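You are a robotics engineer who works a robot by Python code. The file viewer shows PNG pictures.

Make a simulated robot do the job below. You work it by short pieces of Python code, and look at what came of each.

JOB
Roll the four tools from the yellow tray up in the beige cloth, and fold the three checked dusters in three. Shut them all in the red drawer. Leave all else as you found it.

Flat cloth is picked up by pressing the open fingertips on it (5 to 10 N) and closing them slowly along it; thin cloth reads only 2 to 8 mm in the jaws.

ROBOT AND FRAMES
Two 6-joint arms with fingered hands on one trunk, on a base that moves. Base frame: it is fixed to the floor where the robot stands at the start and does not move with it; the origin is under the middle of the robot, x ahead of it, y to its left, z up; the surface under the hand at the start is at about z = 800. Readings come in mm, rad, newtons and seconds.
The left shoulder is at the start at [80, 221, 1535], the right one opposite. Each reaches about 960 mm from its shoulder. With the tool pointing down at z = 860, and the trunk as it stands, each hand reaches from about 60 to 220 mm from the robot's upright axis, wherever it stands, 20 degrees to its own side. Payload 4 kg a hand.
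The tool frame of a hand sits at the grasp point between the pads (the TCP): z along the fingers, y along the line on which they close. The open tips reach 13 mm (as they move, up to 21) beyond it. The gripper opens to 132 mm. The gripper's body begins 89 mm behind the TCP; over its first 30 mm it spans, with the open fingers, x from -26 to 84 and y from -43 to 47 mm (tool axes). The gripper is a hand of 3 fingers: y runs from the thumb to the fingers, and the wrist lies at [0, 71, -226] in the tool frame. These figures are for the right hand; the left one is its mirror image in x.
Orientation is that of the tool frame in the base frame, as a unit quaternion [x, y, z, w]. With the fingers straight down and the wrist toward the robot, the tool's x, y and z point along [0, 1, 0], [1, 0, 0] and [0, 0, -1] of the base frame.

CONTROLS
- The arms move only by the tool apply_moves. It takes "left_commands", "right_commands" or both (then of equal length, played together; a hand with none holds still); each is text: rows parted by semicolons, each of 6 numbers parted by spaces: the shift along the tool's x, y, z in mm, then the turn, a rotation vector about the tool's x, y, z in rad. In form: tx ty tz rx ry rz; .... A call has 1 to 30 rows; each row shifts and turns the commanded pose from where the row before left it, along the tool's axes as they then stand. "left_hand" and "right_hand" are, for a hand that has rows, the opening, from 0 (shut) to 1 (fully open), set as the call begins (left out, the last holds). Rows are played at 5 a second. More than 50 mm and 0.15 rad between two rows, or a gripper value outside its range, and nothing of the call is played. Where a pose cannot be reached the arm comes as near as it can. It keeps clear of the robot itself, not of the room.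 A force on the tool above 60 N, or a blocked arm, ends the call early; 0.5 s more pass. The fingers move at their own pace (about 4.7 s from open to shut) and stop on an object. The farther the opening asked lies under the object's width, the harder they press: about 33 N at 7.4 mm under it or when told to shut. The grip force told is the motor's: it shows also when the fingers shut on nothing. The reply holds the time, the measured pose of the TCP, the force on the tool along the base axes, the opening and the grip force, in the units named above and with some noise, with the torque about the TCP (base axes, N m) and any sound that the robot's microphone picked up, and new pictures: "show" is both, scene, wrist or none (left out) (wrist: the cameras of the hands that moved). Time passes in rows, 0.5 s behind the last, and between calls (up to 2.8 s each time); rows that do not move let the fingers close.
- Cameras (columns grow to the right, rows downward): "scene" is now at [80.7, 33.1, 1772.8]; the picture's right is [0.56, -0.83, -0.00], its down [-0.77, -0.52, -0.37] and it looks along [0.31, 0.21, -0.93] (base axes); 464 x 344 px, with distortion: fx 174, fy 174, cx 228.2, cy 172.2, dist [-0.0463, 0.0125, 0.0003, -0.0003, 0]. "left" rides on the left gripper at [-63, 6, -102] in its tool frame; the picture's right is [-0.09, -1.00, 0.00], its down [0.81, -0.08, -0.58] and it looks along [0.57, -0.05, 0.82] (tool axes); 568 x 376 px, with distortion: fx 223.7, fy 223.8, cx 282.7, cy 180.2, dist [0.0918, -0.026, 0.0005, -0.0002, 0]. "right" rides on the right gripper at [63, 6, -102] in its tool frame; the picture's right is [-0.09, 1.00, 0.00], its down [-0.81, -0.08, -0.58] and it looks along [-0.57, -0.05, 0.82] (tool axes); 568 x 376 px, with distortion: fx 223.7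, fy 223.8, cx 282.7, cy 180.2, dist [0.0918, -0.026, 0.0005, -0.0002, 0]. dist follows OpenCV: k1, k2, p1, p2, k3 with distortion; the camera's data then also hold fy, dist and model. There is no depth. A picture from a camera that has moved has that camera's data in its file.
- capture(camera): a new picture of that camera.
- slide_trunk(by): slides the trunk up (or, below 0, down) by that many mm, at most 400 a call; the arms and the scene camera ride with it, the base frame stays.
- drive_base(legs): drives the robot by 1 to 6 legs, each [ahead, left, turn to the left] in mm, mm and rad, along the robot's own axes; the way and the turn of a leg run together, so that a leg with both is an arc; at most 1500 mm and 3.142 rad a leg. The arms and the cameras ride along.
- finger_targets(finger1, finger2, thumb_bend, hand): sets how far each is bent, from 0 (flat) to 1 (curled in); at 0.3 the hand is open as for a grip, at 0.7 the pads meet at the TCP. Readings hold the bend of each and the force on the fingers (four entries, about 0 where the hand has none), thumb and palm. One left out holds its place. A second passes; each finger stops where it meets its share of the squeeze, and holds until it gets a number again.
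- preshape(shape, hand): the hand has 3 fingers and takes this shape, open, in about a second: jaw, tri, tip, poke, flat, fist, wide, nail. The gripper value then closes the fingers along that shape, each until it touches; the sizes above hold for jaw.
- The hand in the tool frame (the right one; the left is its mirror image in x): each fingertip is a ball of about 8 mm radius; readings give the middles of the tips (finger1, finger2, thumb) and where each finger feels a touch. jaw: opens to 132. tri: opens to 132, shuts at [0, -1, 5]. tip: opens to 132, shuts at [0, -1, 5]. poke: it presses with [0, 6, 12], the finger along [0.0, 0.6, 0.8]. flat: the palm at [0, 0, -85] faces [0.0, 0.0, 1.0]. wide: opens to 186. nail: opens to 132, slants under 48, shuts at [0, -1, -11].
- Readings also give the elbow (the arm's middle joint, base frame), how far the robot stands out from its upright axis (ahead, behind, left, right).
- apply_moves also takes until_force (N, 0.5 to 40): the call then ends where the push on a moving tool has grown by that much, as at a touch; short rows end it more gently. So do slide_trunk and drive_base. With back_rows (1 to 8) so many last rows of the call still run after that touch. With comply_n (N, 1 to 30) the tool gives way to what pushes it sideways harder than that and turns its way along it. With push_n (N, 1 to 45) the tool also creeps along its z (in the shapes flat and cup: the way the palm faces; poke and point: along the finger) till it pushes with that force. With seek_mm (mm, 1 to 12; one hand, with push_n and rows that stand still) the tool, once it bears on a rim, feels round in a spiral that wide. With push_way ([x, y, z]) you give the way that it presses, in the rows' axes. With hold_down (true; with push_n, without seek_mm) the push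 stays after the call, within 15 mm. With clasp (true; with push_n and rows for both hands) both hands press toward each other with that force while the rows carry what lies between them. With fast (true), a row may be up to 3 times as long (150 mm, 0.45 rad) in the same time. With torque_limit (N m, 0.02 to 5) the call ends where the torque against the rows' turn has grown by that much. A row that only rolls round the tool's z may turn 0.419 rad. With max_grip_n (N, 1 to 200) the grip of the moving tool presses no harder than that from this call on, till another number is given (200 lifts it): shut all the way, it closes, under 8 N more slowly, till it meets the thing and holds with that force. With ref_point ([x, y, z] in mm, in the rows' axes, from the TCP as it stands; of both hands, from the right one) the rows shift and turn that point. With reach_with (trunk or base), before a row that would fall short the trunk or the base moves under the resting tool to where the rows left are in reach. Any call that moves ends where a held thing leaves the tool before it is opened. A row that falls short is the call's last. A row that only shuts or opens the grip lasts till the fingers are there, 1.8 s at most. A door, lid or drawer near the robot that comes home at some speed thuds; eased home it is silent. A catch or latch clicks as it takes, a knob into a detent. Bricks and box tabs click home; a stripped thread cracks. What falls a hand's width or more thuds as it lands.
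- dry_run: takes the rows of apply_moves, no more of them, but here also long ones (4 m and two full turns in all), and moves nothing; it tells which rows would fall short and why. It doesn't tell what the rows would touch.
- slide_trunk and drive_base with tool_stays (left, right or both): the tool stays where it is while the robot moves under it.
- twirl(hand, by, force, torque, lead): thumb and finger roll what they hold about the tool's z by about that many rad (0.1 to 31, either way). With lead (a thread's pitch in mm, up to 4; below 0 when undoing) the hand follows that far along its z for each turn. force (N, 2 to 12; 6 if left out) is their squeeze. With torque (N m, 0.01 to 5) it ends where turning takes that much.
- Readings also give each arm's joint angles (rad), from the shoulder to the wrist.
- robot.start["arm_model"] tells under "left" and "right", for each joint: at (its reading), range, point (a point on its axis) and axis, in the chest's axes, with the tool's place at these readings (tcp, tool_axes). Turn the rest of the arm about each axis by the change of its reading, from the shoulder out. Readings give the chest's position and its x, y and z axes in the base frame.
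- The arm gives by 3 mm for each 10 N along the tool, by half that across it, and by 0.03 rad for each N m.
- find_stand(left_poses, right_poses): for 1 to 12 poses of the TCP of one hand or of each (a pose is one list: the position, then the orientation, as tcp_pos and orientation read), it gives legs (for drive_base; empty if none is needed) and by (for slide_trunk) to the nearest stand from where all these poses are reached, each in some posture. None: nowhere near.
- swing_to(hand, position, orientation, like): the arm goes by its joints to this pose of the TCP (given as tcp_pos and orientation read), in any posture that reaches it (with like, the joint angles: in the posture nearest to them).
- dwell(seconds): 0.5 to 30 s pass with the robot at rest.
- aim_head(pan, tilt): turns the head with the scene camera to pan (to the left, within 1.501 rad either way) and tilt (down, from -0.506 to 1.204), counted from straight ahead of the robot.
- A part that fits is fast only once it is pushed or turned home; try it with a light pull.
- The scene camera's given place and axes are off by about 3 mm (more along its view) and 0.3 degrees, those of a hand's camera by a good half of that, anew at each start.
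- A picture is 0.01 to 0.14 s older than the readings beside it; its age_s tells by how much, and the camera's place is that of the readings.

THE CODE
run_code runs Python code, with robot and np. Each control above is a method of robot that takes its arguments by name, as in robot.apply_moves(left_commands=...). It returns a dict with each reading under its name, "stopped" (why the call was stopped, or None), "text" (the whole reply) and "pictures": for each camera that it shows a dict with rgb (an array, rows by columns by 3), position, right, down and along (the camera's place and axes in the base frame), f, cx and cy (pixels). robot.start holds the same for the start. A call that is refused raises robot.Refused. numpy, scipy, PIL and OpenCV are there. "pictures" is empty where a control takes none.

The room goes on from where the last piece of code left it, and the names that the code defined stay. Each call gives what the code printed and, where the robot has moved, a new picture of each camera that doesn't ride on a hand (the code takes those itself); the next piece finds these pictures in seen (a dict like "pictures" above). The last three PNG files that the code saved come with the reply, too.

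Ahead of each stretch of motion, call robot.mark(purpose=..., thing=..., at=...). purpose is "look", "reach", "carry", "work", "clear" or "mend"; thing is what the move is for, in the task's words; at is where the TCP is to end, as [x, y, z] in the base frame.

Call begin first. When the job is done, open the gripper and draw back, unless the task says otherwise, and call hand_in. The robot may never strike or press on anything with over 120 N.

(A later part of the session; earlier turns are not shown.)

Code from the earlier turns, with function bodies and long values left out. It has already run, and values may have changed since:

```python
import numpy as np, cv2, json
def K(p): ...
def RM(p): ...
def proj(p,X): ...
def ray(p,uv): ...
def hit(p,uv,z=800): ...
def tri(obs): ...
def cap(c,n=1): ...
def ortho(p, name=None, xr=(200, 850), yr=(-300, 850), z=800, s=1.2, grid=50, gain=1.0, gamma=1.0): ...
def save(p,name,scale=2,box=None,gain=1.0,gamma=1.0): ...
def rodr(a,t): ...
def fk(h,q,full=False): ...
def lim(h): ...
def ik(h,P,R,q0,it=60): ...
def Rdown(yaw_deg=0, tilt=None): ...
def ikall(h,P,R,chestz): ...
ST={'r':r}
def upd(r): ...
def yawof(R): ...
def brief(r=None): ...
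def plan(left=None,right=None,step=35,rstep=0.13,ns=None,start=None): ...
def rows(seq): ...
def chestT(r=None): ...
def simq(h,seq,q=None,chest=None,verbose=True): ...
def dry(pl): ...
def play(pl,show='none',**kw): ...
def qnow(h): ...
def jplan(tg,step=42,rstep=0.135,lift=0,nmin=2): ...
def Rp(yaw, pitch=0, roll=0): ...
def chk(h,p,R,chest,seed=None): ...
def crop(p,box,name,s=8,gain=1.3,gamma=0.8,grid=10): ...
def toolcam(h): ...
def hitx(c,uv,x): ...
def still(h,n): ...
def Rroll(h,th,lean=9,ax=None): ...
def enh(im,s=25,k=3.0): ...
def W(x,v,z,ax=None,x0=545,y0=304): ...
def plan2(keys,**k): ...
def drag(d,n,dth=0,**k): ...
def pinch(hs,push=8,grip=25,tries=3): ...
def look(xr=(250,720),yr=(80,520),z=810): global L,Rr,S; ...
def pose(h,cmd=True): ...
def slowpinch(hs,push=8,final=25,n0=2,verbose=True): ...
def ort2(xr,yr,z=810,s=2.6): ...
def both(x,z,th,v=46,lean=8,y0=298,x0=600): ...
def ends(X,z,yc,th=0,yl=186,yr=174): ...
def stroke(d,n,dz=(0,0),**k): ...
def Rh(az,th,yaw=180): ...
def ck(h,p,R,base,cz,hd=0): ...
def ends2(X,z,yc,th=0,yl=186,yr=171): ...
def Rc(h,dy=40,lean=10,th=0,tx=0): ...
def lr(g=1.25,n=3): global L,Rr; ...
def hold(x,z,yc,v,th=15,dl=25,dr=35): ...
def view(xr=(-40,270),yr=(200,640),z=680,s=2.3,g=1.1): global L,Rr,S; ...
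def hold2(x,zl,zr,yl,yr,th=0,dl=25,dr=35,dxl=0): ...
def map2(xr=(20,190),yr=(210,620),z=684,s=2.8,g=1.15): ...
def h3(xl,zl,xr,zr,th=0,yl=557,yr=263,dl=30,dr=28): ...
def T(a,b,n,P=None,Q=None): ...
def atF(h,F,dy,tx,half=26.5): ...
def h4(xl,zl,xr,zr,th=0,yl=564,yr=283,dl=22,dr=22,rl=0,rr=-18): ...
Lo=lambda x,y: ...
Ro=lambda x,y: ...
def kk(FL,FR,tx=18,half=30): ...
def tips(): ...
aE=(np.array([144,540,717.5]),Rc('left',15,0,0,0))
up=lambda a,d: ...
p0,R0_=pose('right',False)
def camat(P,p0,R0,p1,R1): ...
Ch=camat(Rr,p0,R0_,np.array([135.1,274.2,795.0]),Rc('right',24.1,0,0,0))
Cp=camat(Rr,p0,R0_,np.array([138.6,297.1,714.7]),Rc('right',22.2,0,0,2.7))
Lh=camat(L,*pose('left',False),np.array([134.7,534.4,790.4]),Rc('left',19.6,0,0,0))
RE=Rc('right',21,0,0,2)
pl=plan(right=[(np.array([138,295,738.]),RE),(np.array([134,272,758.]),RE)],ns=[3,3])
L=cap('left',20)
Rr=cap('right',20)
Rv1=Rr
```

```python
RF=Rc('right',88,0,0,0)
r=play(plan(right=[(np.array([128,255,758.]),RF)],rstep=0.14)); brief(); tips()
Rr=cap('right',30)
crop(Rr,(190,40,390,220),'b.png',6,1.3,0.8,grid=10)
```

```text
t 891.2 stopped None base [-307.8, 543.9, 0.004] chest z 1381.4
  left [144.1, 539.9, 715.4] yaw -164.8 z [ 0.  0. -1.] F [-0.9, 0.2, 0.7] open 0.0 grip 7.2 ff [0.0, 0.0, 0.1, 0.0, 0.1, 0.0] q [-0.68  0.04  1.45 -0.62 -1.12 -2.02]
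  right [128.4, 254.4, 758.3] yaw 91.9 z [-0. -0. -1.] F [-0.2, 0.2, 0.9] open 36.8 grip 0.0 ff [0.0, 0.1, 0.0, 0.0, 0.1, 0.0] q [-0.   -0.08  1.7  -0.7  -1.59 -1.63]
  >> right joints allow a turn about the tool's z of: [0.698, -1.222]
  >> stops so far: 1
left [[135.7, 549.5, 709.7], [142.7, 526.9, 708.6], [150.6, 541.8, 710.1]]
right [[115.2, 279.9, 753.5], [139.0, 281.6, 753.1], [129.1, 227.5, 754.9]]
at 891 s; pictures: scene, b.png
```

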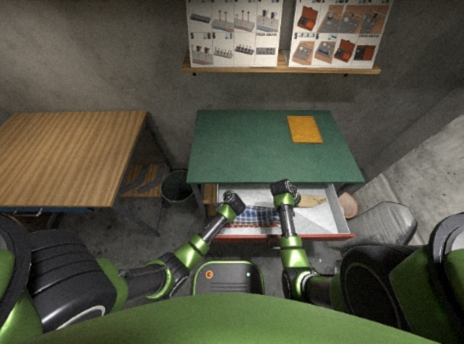

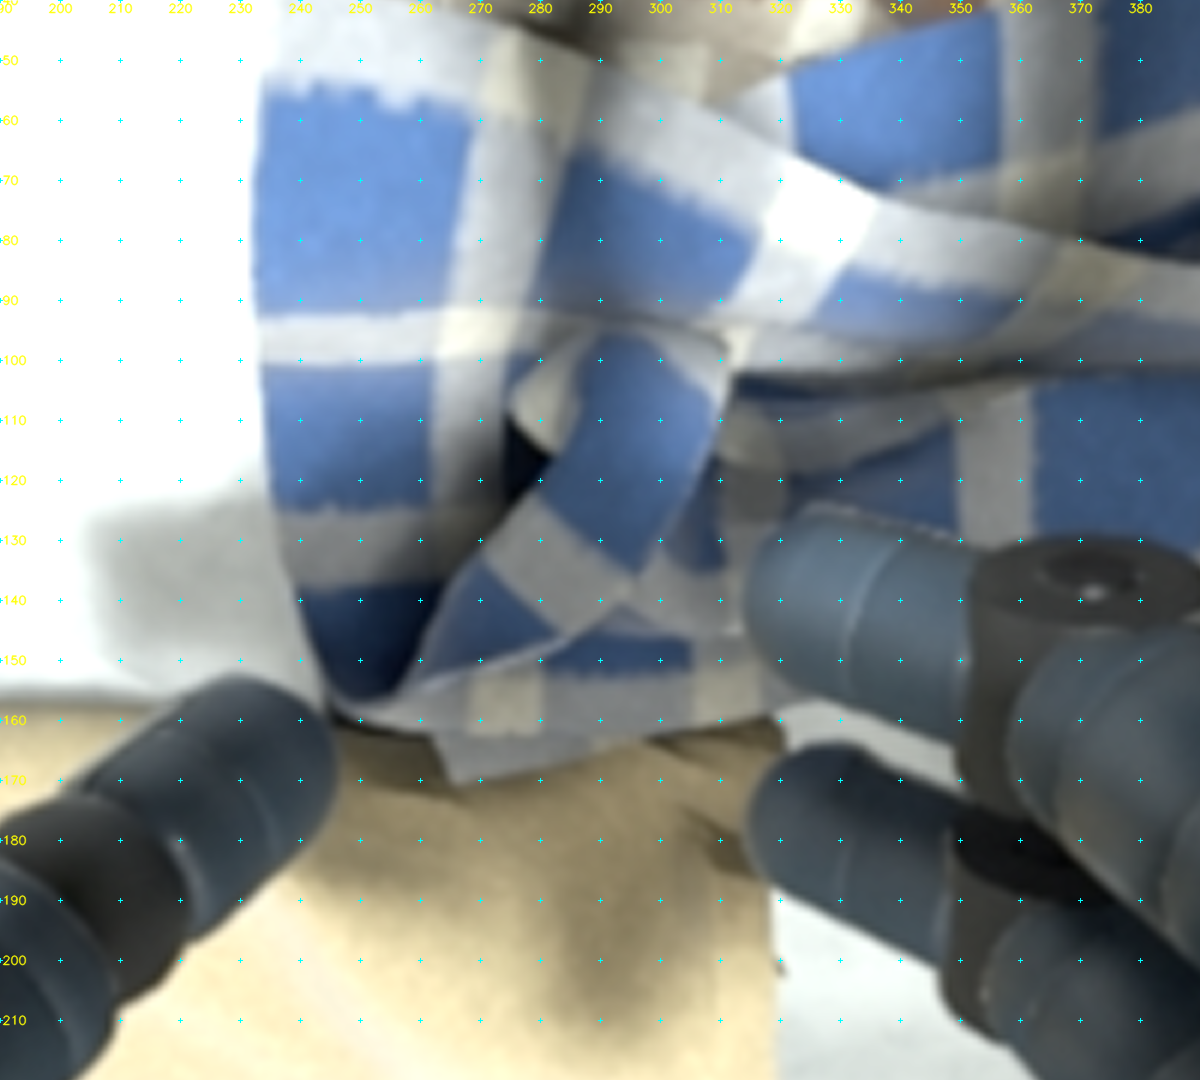

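```python
for n,a,b in [('p1 far outer',(278.5,97),(270,134)),('p1 near outer',(293,102),(280,124)),('p1 far inner',(275,123),(283,147)),('p1 near inner',(288,128),(295,138)),
   ('p2 c11',(248,110),(274,157)),('p2 c10',(266,145),(311,156)),('bottom corner',(221.5,104.5),(266,171)),('mid+1 c11',(308,77),(270,96)),('curl outer',(320,101),(292,95)),('curl inner',(318,122),(310,104)),
   ('p0 inner corner',(298.5,89),(275,108)),('far tip',(252,94),(257,155)),('p1 c10',(285,144),(312,140))]:
    T(a,b,n,Rv1,Rr)
```

```text
p1 far outer [126. 246. 722.] [0.9 0.7]
p1 near outer [120. 253. 721.] [0.4 0.3]
p1 far inner [132. 255. 733.] [3.  2.6]
p1 near inner [127. 263. 729.] [2.1 1.9]
p2 c11 [149. 247. 712.] [1.4 1.2]
p2 c10 [152. 275. 709.] [1.3 1.2]
bottom corner [168. 238. 701.] [0.9 0.7]
mid+1 c11 [107. 247. 705.] [1.2 1. ]
curl outer [105. 262. 713.] [1.2 1.1]
curl inner [111. 273. 715.] [1.3 1.2]
p0 inner corner [114. 250. 707.] [1.8 1.6]
far tip [137. 237. 729.] [1.1 0.8]
p1 c10 [135. 275. 719.] [3.4 3.3]
at 891 s; pictures: none, as the robot has not moved
```

```python
bF=(np.array([126,256,728.]),RF)
r=play(plan(right=[bF],step=8),right_hand=0.25); tips()
Rv2=cap('right',10)
r=play(still('right',8),right_hand=0.0,max_grip_n=7); brief(); tips()
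Rr=cap('right',20)
crop(Rv2,(180,20,400,220),'a.png',5,1.5,0.8,grid=10)
crop(Rr,(180,20,400,220),'b.png',5,1.5,0.8,grid=10)
print(ST['r']['right_fingertips'])
```

```text
left [[135.8, 549.5, 709.7], [142.8, 526.9, 708.6], [150.7, 541.8, 710.1]]
right [[112.6, 279.5, 721.6], [136.4, 282.9, 721.2], [126.1, 229.6, 723.2]]
t 895.6 stopped None base [-307.8, 543.9, 0.004] chest z 1381.4
  left [144.1, 539.9, 715.4] yaw -164.8 z [ 0.  0. -1.] F [-0.6, 0.4, 1.0] open 0.0 grip 6.6 ff [0.0, 0.0, 0.1, 0.1, 0.0, 0.1] q [-0.68  0.04  1.45 -0.62 -1.12 -2.02]
  right [125.3, 256.3, 727.6] yaw 91.9 z [-0. -0. -1.] F [-0.6, 0.5, 1.1] open 0.0 grip 6.6 ff [0.0, 0.1, 0.1, 0.0, 0.0, 0.0] q [-0.01 -0.07  1.61 -0.7  -1.52 -1.57]
  >> right joints allow a turn about the tool's z of: [0.873, -1.222]
  >> stops so far: 1
left [[135.7, 549.5, 709.7], [142.7, 526.9, 708.6], [150.6, 541.8, 710.1]]
right [[113.9, 259.0, 723.0], [137.8, 259.1, 722.3], [124.8, 252.3, 724.1]]
[[11.3, 3.1, 4.6], [-12.6, 2.4, 5.2], [0.6, -4.0, 3.5]]
at 896 s; pictures: scene, a.png, b.png
```

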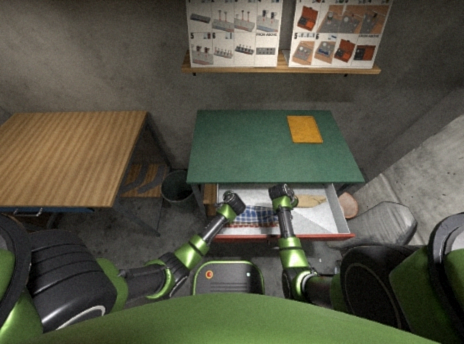

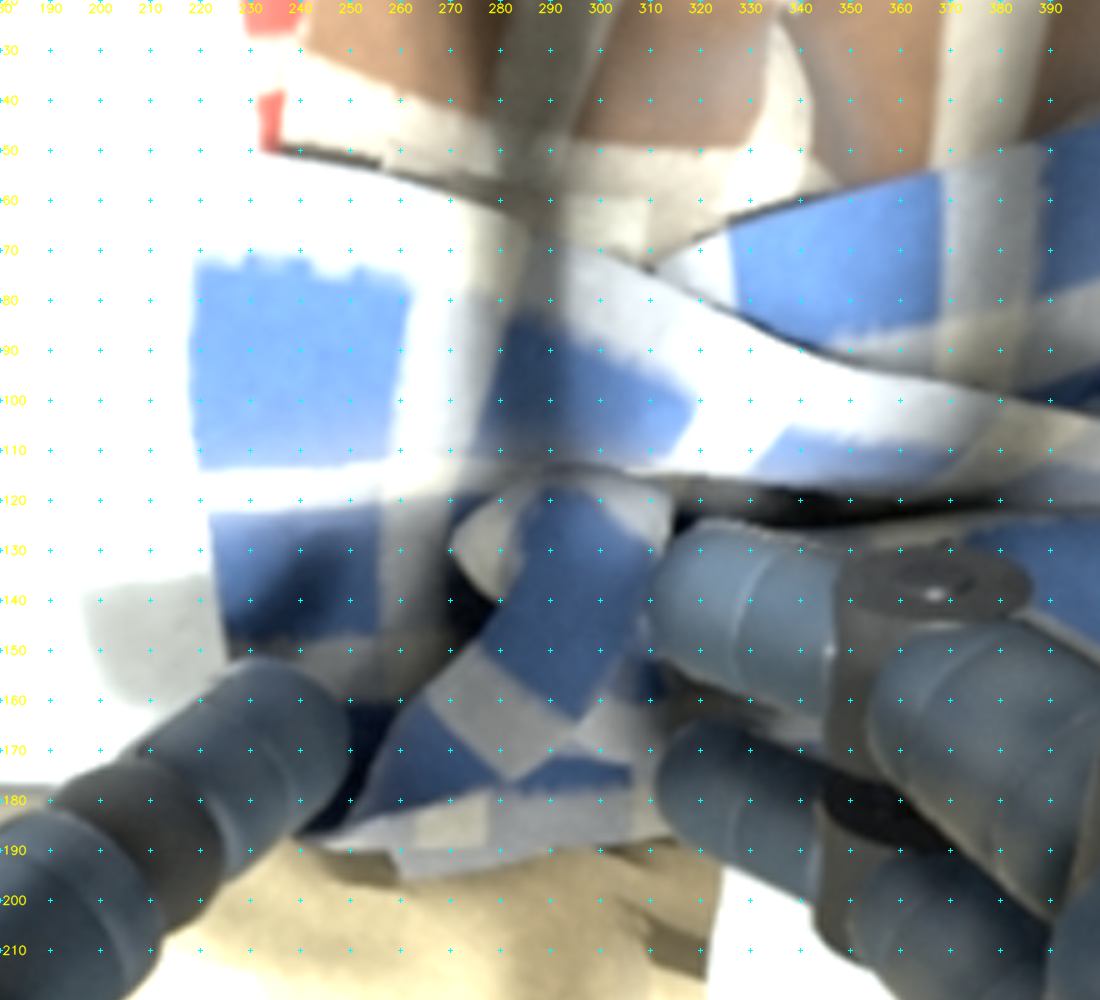

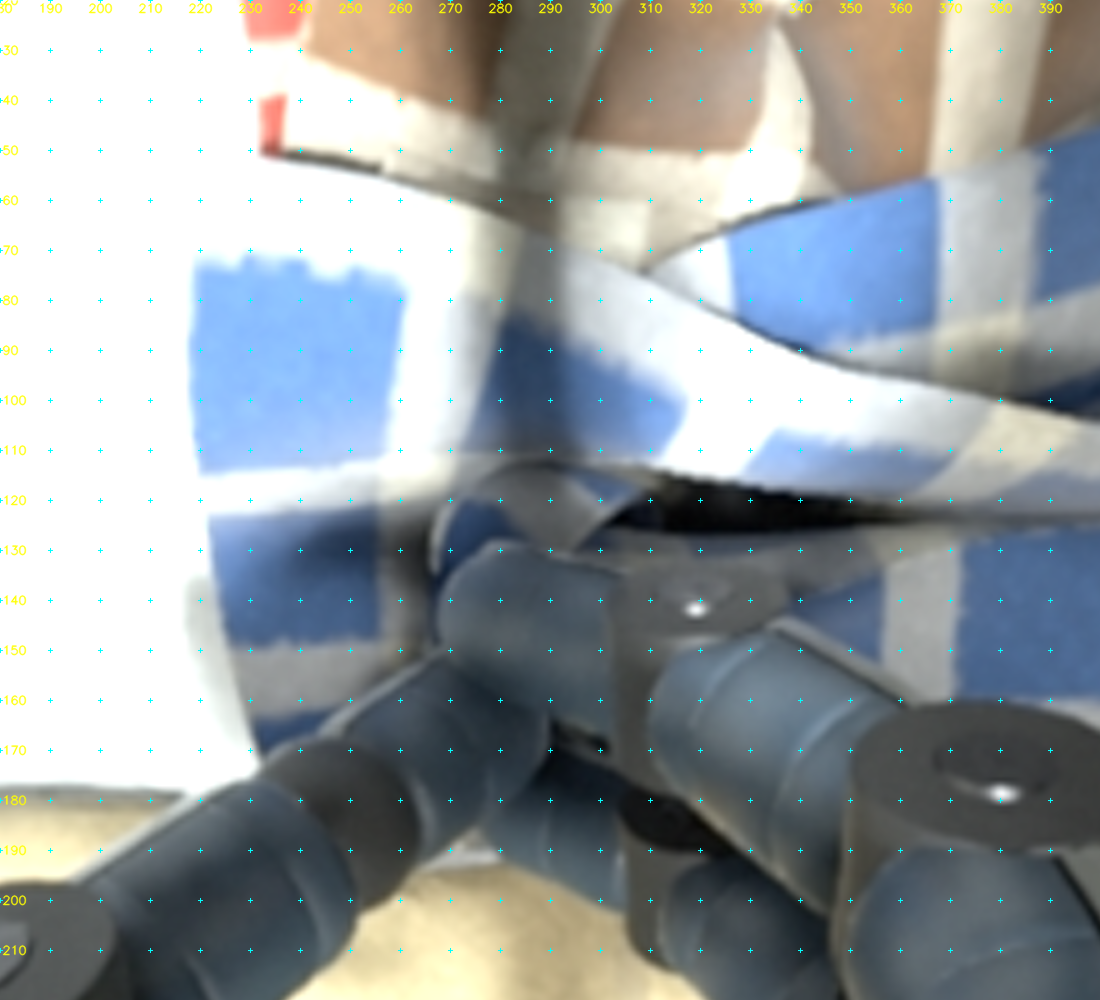

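```python
pl=plan(left=[(None,None),(np.array([142,540,735.]),aE[1])],right=[(None,None),(np.array([125,256,750.]),RF)],ns=[2,4])
r=play(pl,left_hand=0.0,right_hand=0.0,max_grip_n=25); brief(); tips()
print(ST['r']['left_fingertips'],ST['r']['right_fingertips'])
lr(1.3,10)
```

```text
t 897.5 stopped None base [-307.8, 543.9, 0.004] chest z 1381.4
  left [141.7, 540.4, 734.4] yaw -165.3 z [-0.  0. -1.] F [-0.8, 0.3, 0.0] open 0.0 grip 24.9 ff [0.0, 0.0, 0.1, 0.0, 0.0, 0.0] q [-0.68  0.02  1.52 -0.6  -1.16 -2.06]
  right [125.0, 255.9, 750.2] yaw 91.9 z [-0. -0. -1.] F [-0.2, 0.7, 0.3] open 0.0 grip 3.0 ff [0.0, 0.0, 0.0, 0.1, 0.0, 0.0] q [-0.01 -0.08  1.68 -0.7  -1.57 -1.61]
  >> left joints allow a turn about the tool's z of: [0.698, -1.571]
  >> right joints allow a turn about the tool's z of: [0.698, -1.222]
  >> stops so far: 1
left [[133.4, 550.1, 728.7], [140.2, 527.4, 727.6], [147.7, 541.9, 729.5]]
right [[113.6, 258.6, 745.6], [137.5, 258.7, 744.9], [124.9, 252.3, 747.1]]
[[-11.5, 5.6, 5.7], [12.2, 4.8, 6.8], [0.1, -6.2, 4.9]] [[11.3, 3.1, 4.6], [-12.6, 2.4, 5.2], [0.2, -3.6, 3.1]]
at 899 s; pictures: scene, lr.png
```

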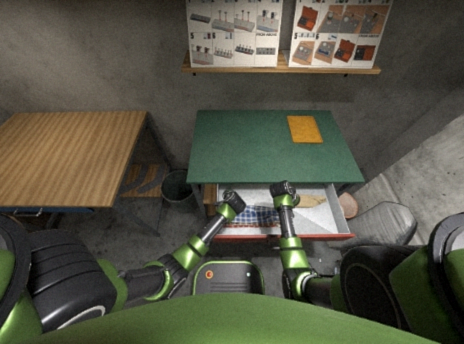

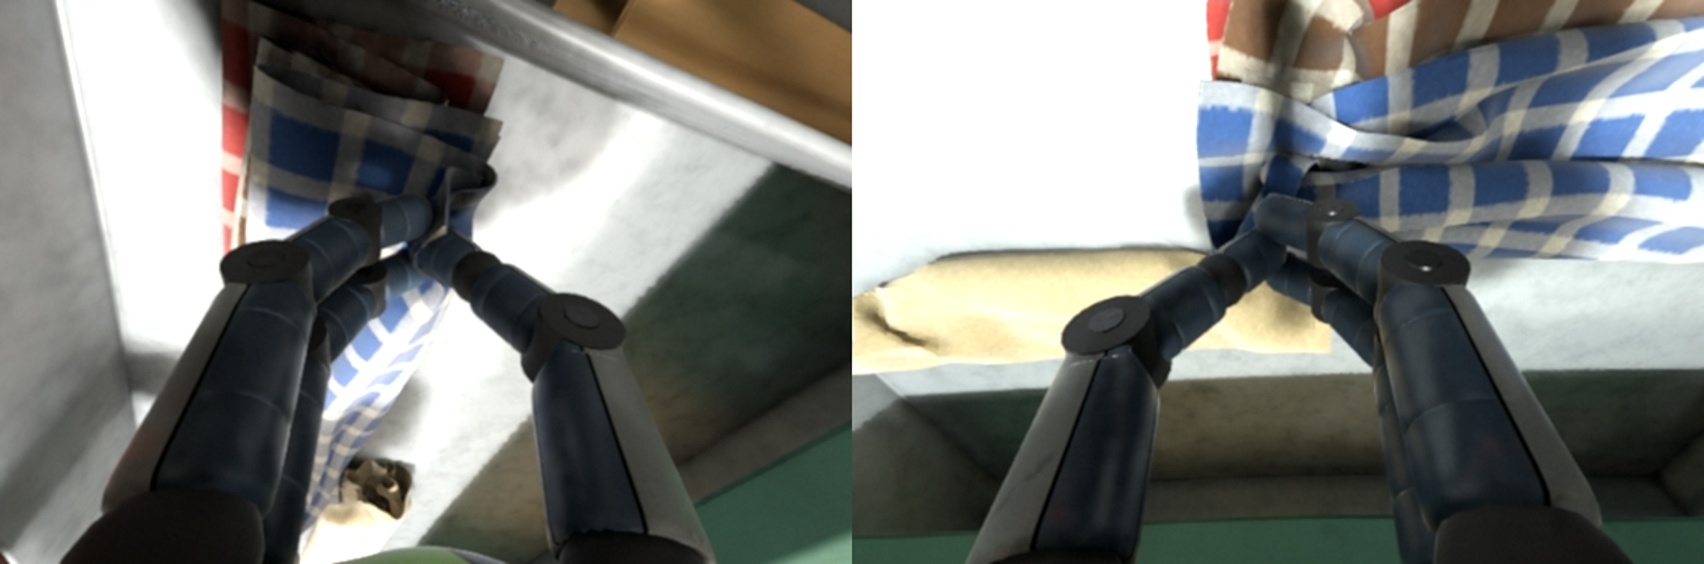

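```python
Rr=cap('right',30); L=cap('left',30)
crop(Rr,(260,30,520,200),'b.png',5,1.25,0.8,grid=10)
crop(L,(190,220,300,376),'a.png',7,1.0,1.0,grid=10)
ortho(Rr,'o.png',xr=(30,200),yr=(190,440),z=704,s=5,grid=20,gain=1.25,gamma=0.85)
```

```text
at 899 s; pictures: b.png, a.png, o.png
```

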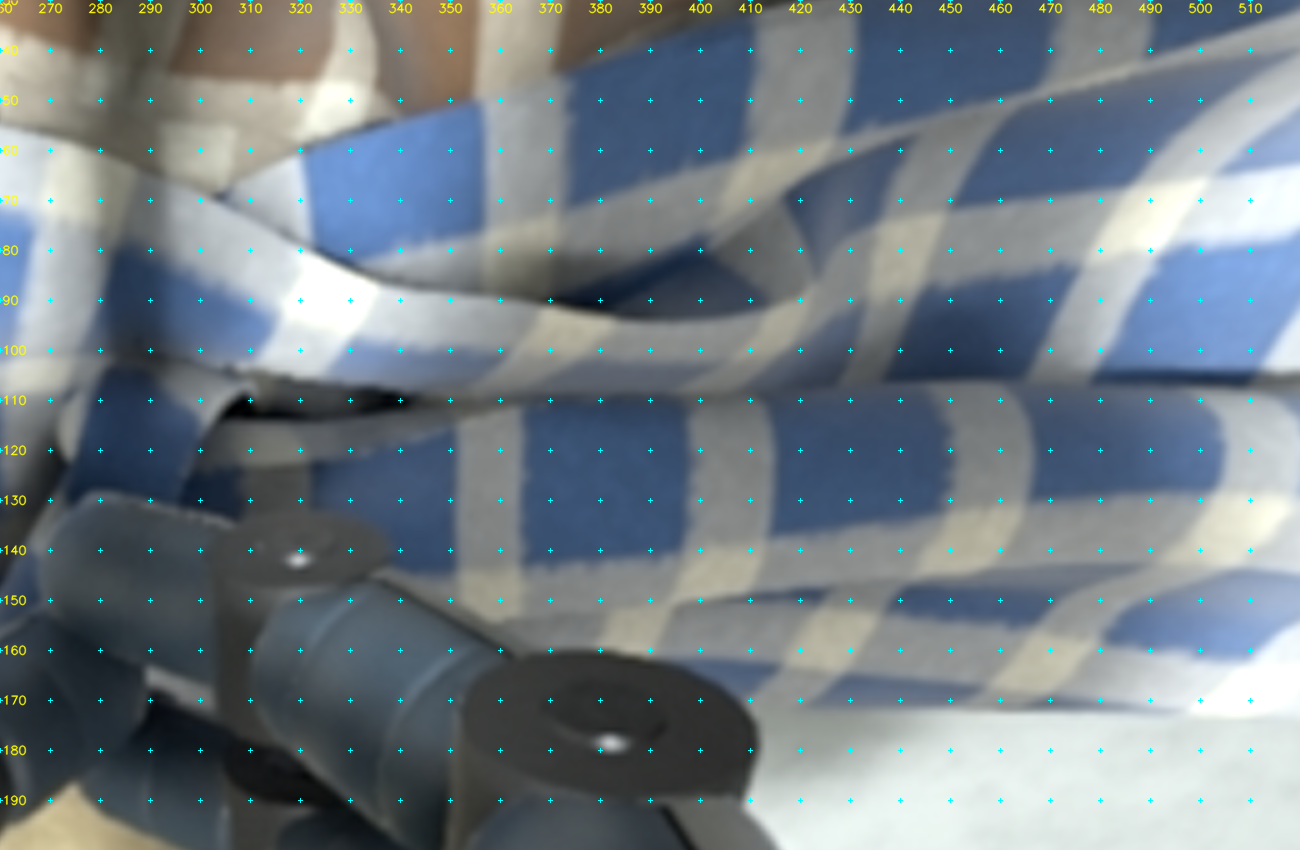

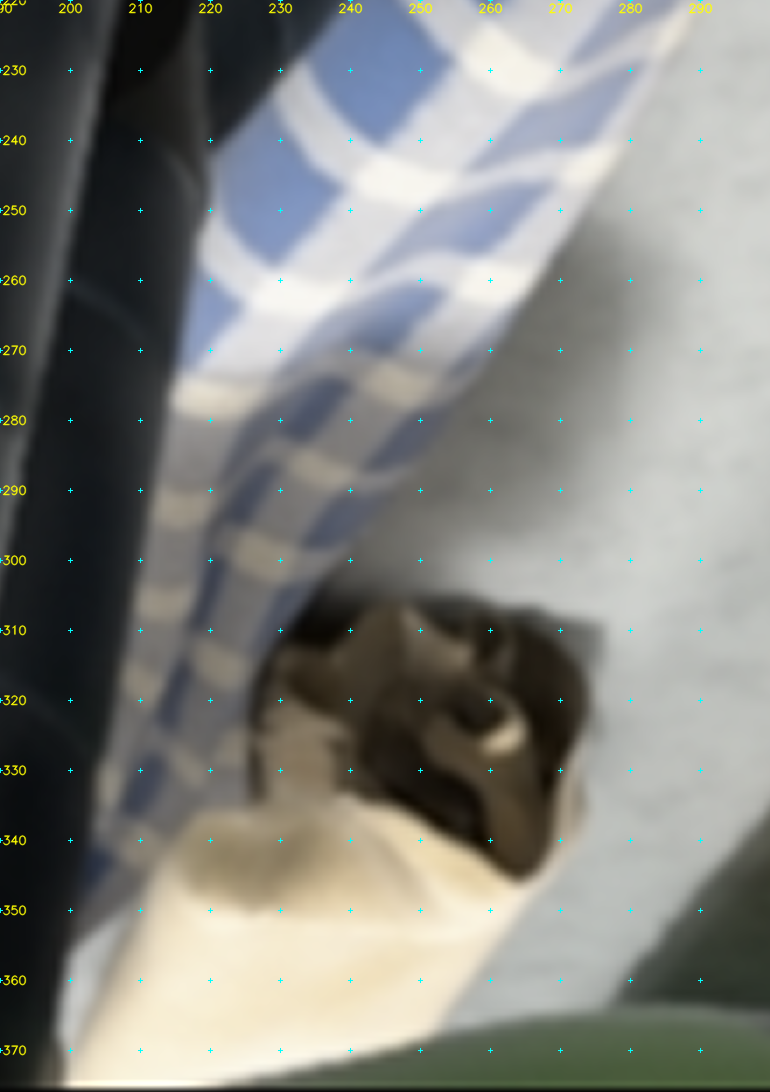

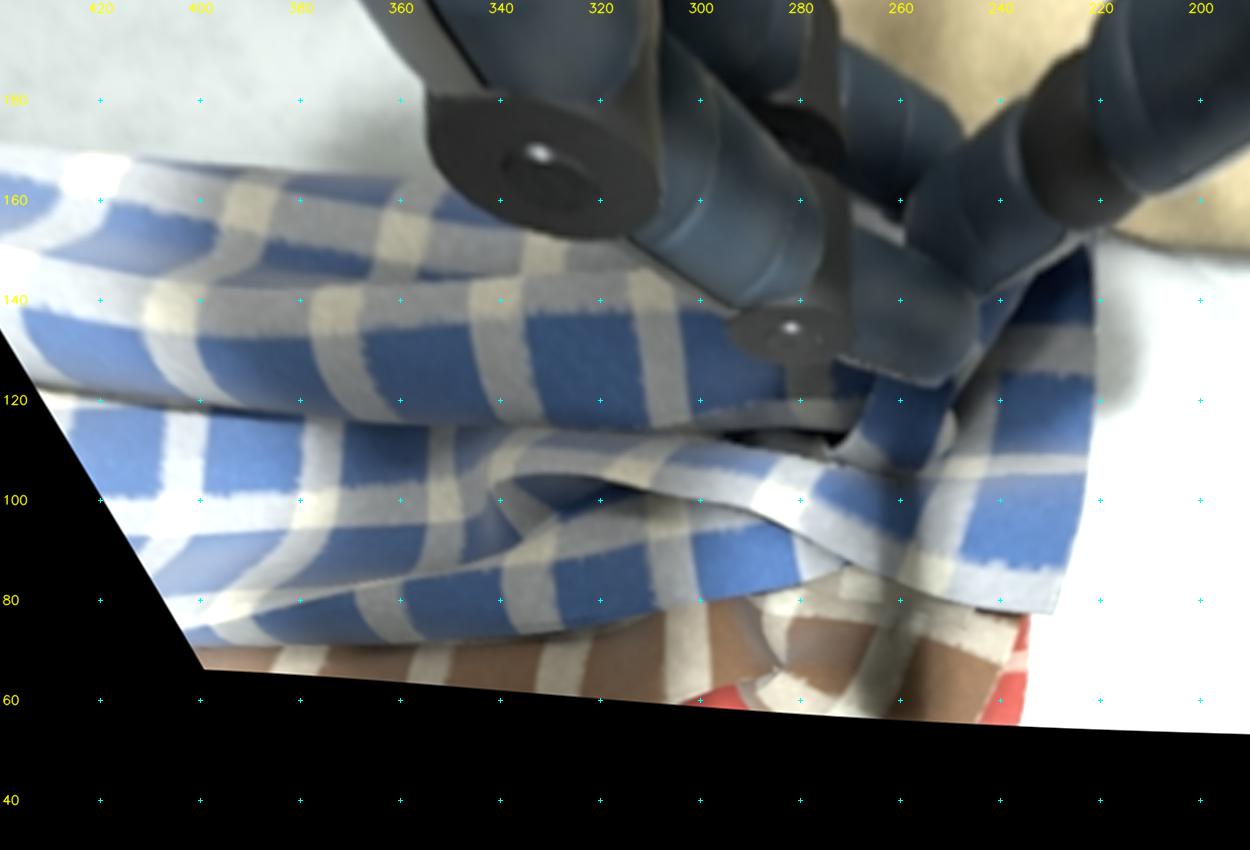

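```python
RE=Rc('right',21,0,0,0); bG=(np.array([141,293,708.5]),RE)
pl=plan(right=[(np.array([141,293,742.]),RE),bG],step=[20,8],rstep=0.14); dry(pl)
robot.mark(purpose='mend',thing='blue checked duster (pinch the crest near its right end)',at=[141,293,708.5])
r=play(pl,right_hand=0.22); brief(); tips()
Rv2=cap('right',10)
r=play(still('right',8),right_hand=0.0,max_grip_n=7); brief(); tips()
Rr=cap('right',20)
crop(Rv2,(180,40,400,240),'a.png',5,1.6,0.75,grid=10)
crop(Rr,(180,40,400,240),'b.png',5,1.6,0.75,grid=10)
print(ST['r']['right_fingertips'])
```

```text
every row is in reach
right fingertips at the last pose, as now bent (base frame): [[134.0, 283.0, 704.0], [143.0, 305.0, 704.0], [145.0, 291.0, 706.0]]
t 901.8 stopped None base [-307.8, 543.9, 0.004] chest z 1381.4
  left [141.8, 540.2, 734.4] yaw -165.3 z [-0.  0. -1.] F [-1.0, -0.1, -0.1] open 0.0 grip 25.3 ff [0.1, 0.0, 0.0, 0.1, 0.1, 0.0] q [-0.68  0.02  1.52 -0.6  -1.16 -2.06]
  right [141.4, 292.8, 709.0] yaw 159.0 z [ 0.  0. -1.] F [-0.4, 0.6, 1.4] open 28.7 grip 0.0 ff [0.0, 0.0, 0.0, 0.0, 0.1, 0.1] q [ 0.02 -0.19  1.67 -0.29 -0.82 -2.67]
  >> right joints allow a turn about the tool's z of: [2.094, -0.175]
  >> stops so far: 1
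left [[133.5, 549.9, 728.7], [140.3, 527.2, 727.6], [147.8, 541.7, 729.5]]
right [[115.3, 289.7, 703.9], [124.7, 312.5, 703.9], [163.9, 283.9, 704.9]]
t 905.0 stopped None base [-307.8, 543.9, 0.004] chest z 1381.4
  left [141.8, 540.3, 734.4] yaw -165.3 z [-0.  0. -1.] F [-0.8, 0.3, -0.1] open 0.0 grip 25.1 ff [0.0, 0.1, 0.0, 0.0, 0.1, 0.0] q [-0.68  0.02  1.52 -0.6  -1.16 -2.06]
  right [141.5, 292.9, 708.9] yaw 159.0 z [ 0.  0. -1.] F [-0.4, 0.6, 1.3] open 0.0 grip 7.1 ff [0.2, 0.0, 0.0, 0.1, 0.0, 0.0] q [ 0.02 -0.19  1.67 -0.3  -0.82 -2.67]
  >> right joints allow a turn about the tool's z of: [2.094, -0.175]
  >> stops so far: 1
left [[133.5, 550.0, 728.7], [140.3, 527.3, 727.6], [147.8, 541.8, 729.5]]
right [[130.8, 284.0, 701.7], [139.8, 306.5, 702.1], [151.4, 290.1, 703.6]]
[[12.2, 6.8, 7.1], [-12.0, 6.5, 6.8], [-0.9, -10.2, 5.3]]
at 905 s; pictures: scene, a.png, b.png
```

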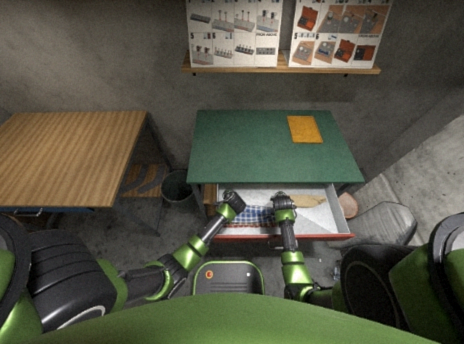

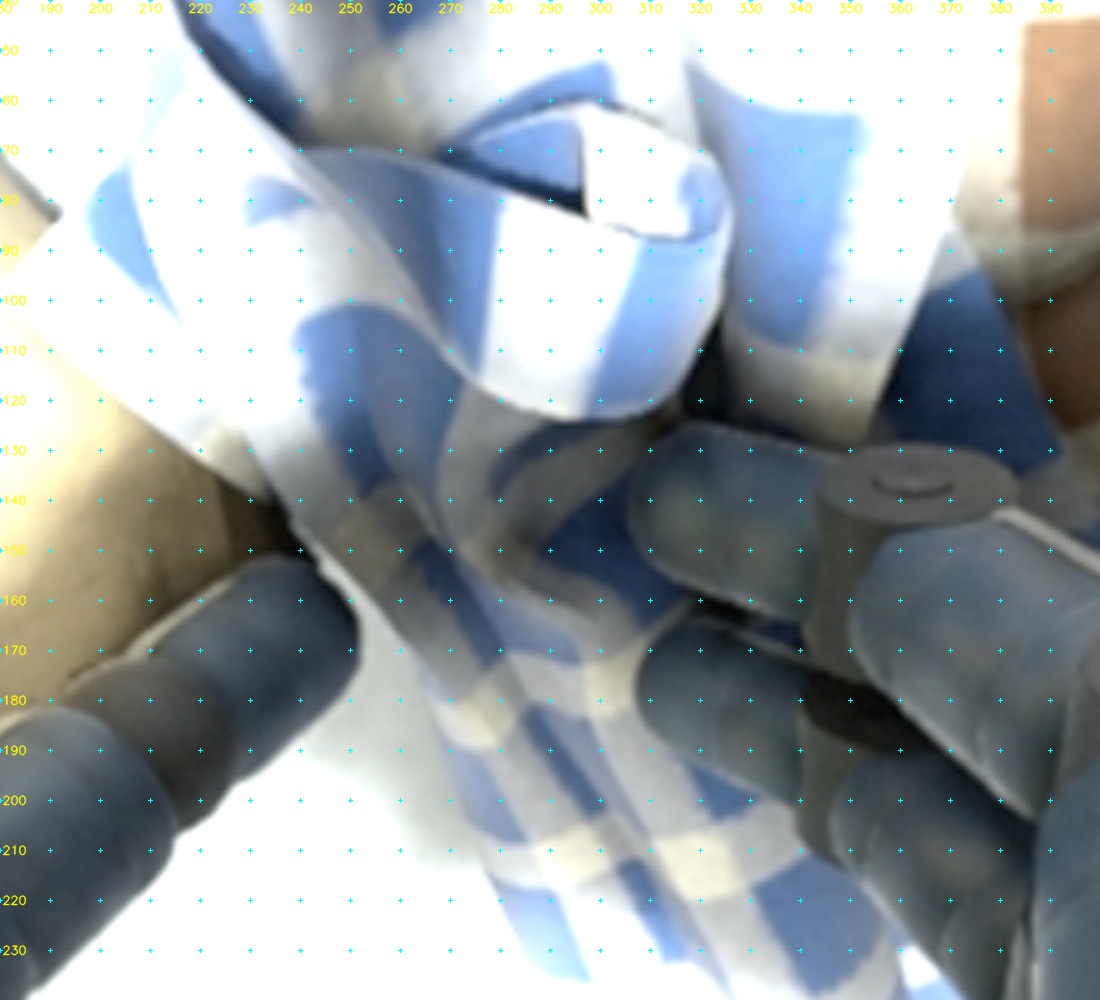

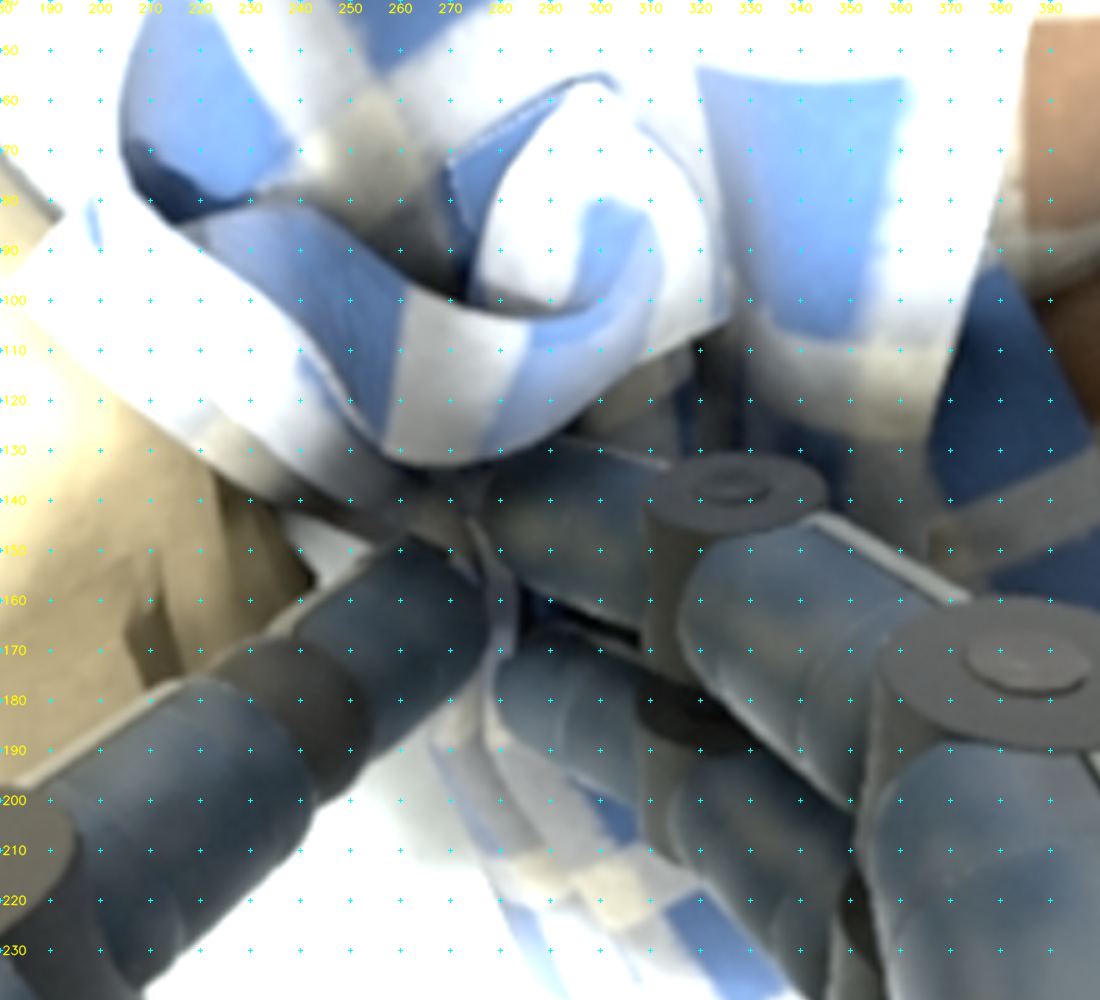

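```python
pl=plan(left=[(None,None),(np.array([138,541,745.]),aE[1]),(np.array([112,543,785.]),aE[1])],right=[(None,None),(np.array([138,292,735.]),RE),(np.array([112,290,778.]),Rc('right',25,0,0,0))],ns=[2,4,5])
dry(pl)
robot.mark(purpose='mend',thing='blue checked duster (lift its top third so the tucked flap drops)',at=[112,543,785])
r=play(pl,left_hand=0.0,right_hand=0.0,max_grip_n=25); brief(); tips()
print(ST['r']['left_fingertips'],ST['r']['right_fingertips'])
lr(1.3,10)
S=cap('scene',30); ortho(S,'o2.png',xr=(-20,270),yr=(190,630),z=730,s=2.4,grid=20,gain=1.2,gamma=0.9)
```

```text
every row is in reach
left fingertips at the last pose, as now bent (base frame): [[103.0, 553.0, 779.0], [110.0, 530.0, 778.0], [118.0, 545.0, 780.0]]
right fingertips at the last pose, as now bent (base frame): [[100.0, 282.0, 771.0], [111.0, 303.0, 771.0], [121.0, 286.0, 772.0]]
t 908.0 stopped None base [-307.8, 543.9, 0.004] chest z 1381.4
  left [112.5, 543.0, 785.2] yaw -164.8 z [-0.   -0.01 -1.  ] F [-0.3, -0.4, 0.3] open 0.0 grip 24.9 ff [0.0, 0.0, 0.0, 0.0, 0.1, 0.0] q [-0.72 -0.05  1.75 -0.58 -1.31 -2.11]
  right [111.9, 290.2, 777.6] yaw 155.3 z [-0.  0. -1.] F [-0.1, 1.4, 0.7] open 0.0 grip 25.2 ff [0.1, 0.1, 0.0, 0.1, 0.0, 0.0] q [ 0.02 -0.28  1.95 -0.3  -1.03 -2.66]
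  >> left joints allow a turn about the tool's z of: [0.698, -1.047]
  >> right joints allow a turn about the tool's z of: [1.571, -0.175]
  >> stops so far: 1
left [[104.1, 552.6, 779.4], [111.1, 529.9, 778.5], [118.5, 544.5, 780.3]]
right [[101.5, 281.8, 771.1], [111.0, 303.8, 770.8], [119.6, 286.1, 771.9]]
[[-11.5, 5.6, 5.7], [12.2, 4.8, 6.8], [0.1, -6.2, 4.9]] [[12.0, 5.9, 6.5], [-12.0, 6.5, 6.8], [0.5, -8.7, 5.7]]
at 908 s; pictures: scene, lr.png, o2.png
```

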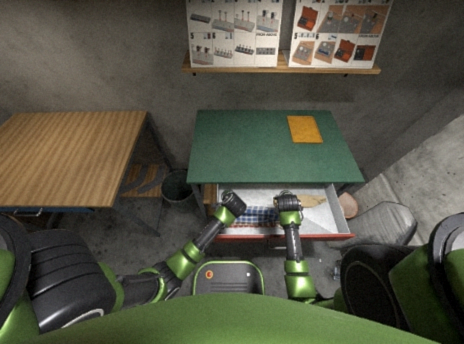

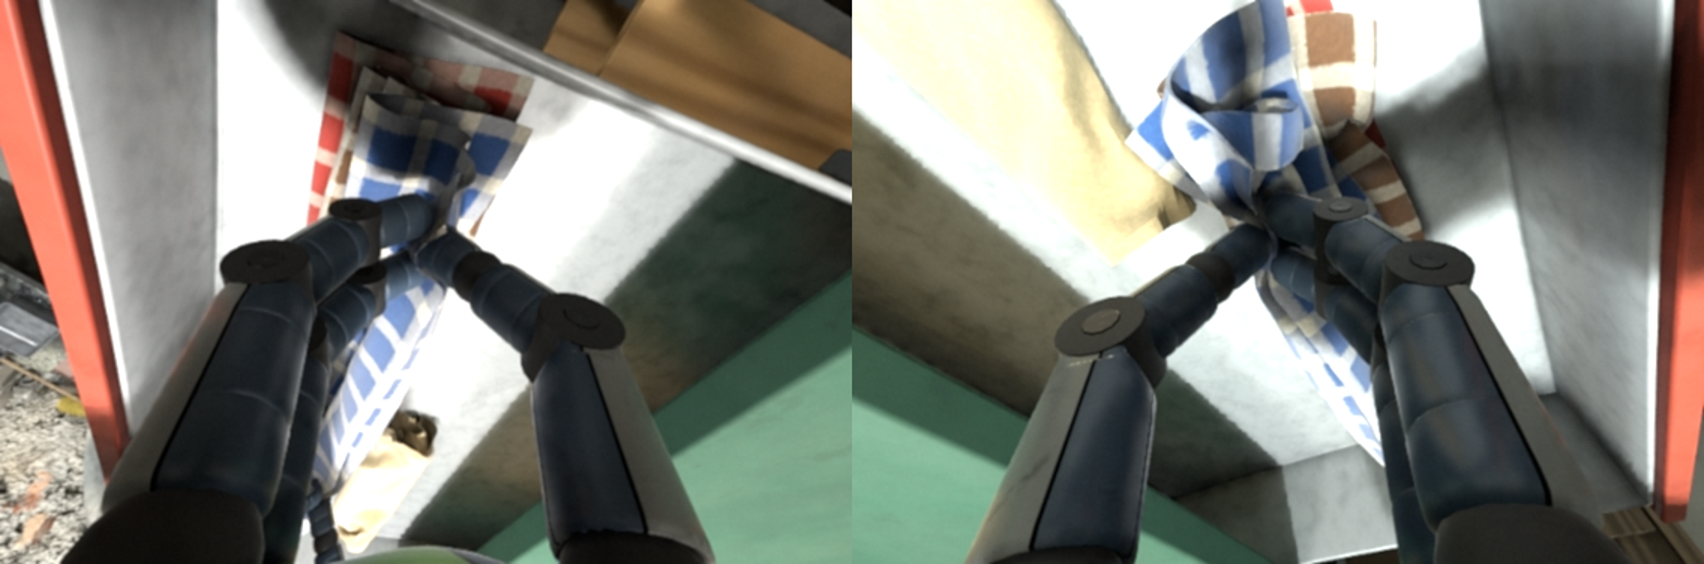

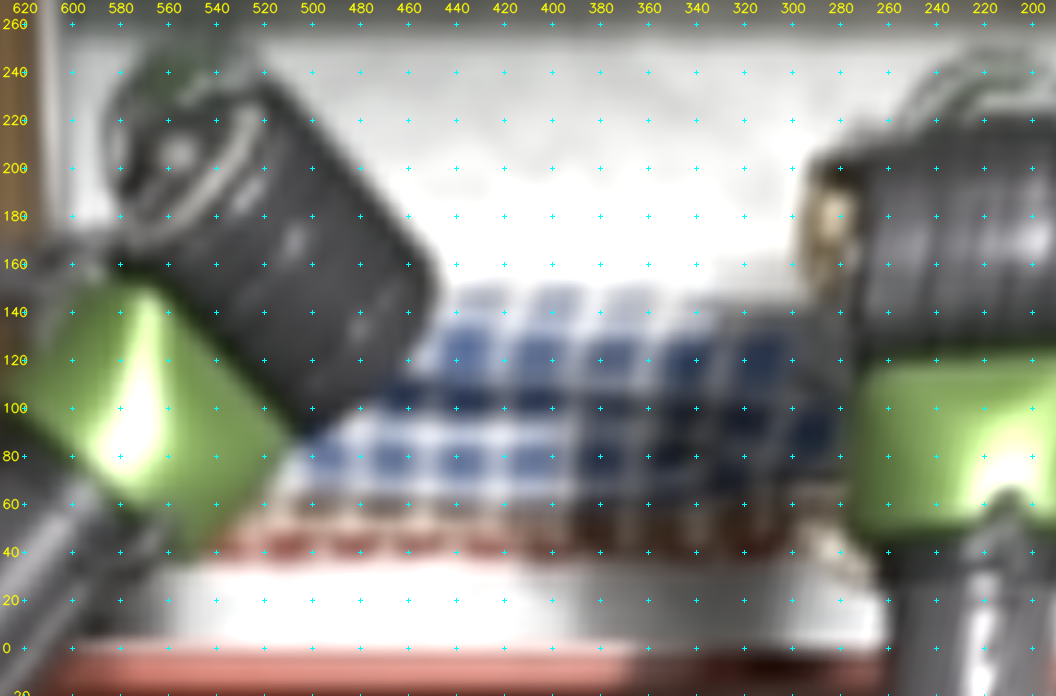

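```python
L=cap('left',30); Rr=cap('right',30)
crop(L,(215,40,365,180),'a.png',8,1.7,0.75,grid=10)
crop(Rr,(175,0,375,170),'b.png',6,1.3,0.8,grid=10)
c=proj(S,np.array([[100,420,740.]]))[0]; print(c)
crop(S,(int(c[0])-40,int(c[1])-25,int(c[0])+45,int(c[1])+28),'c.png',14,1.5,0.8,grid=0)
```

```text
[251.95151159 214.24460625]
at 908 s; pictures: a.png, b.png, c.png
```

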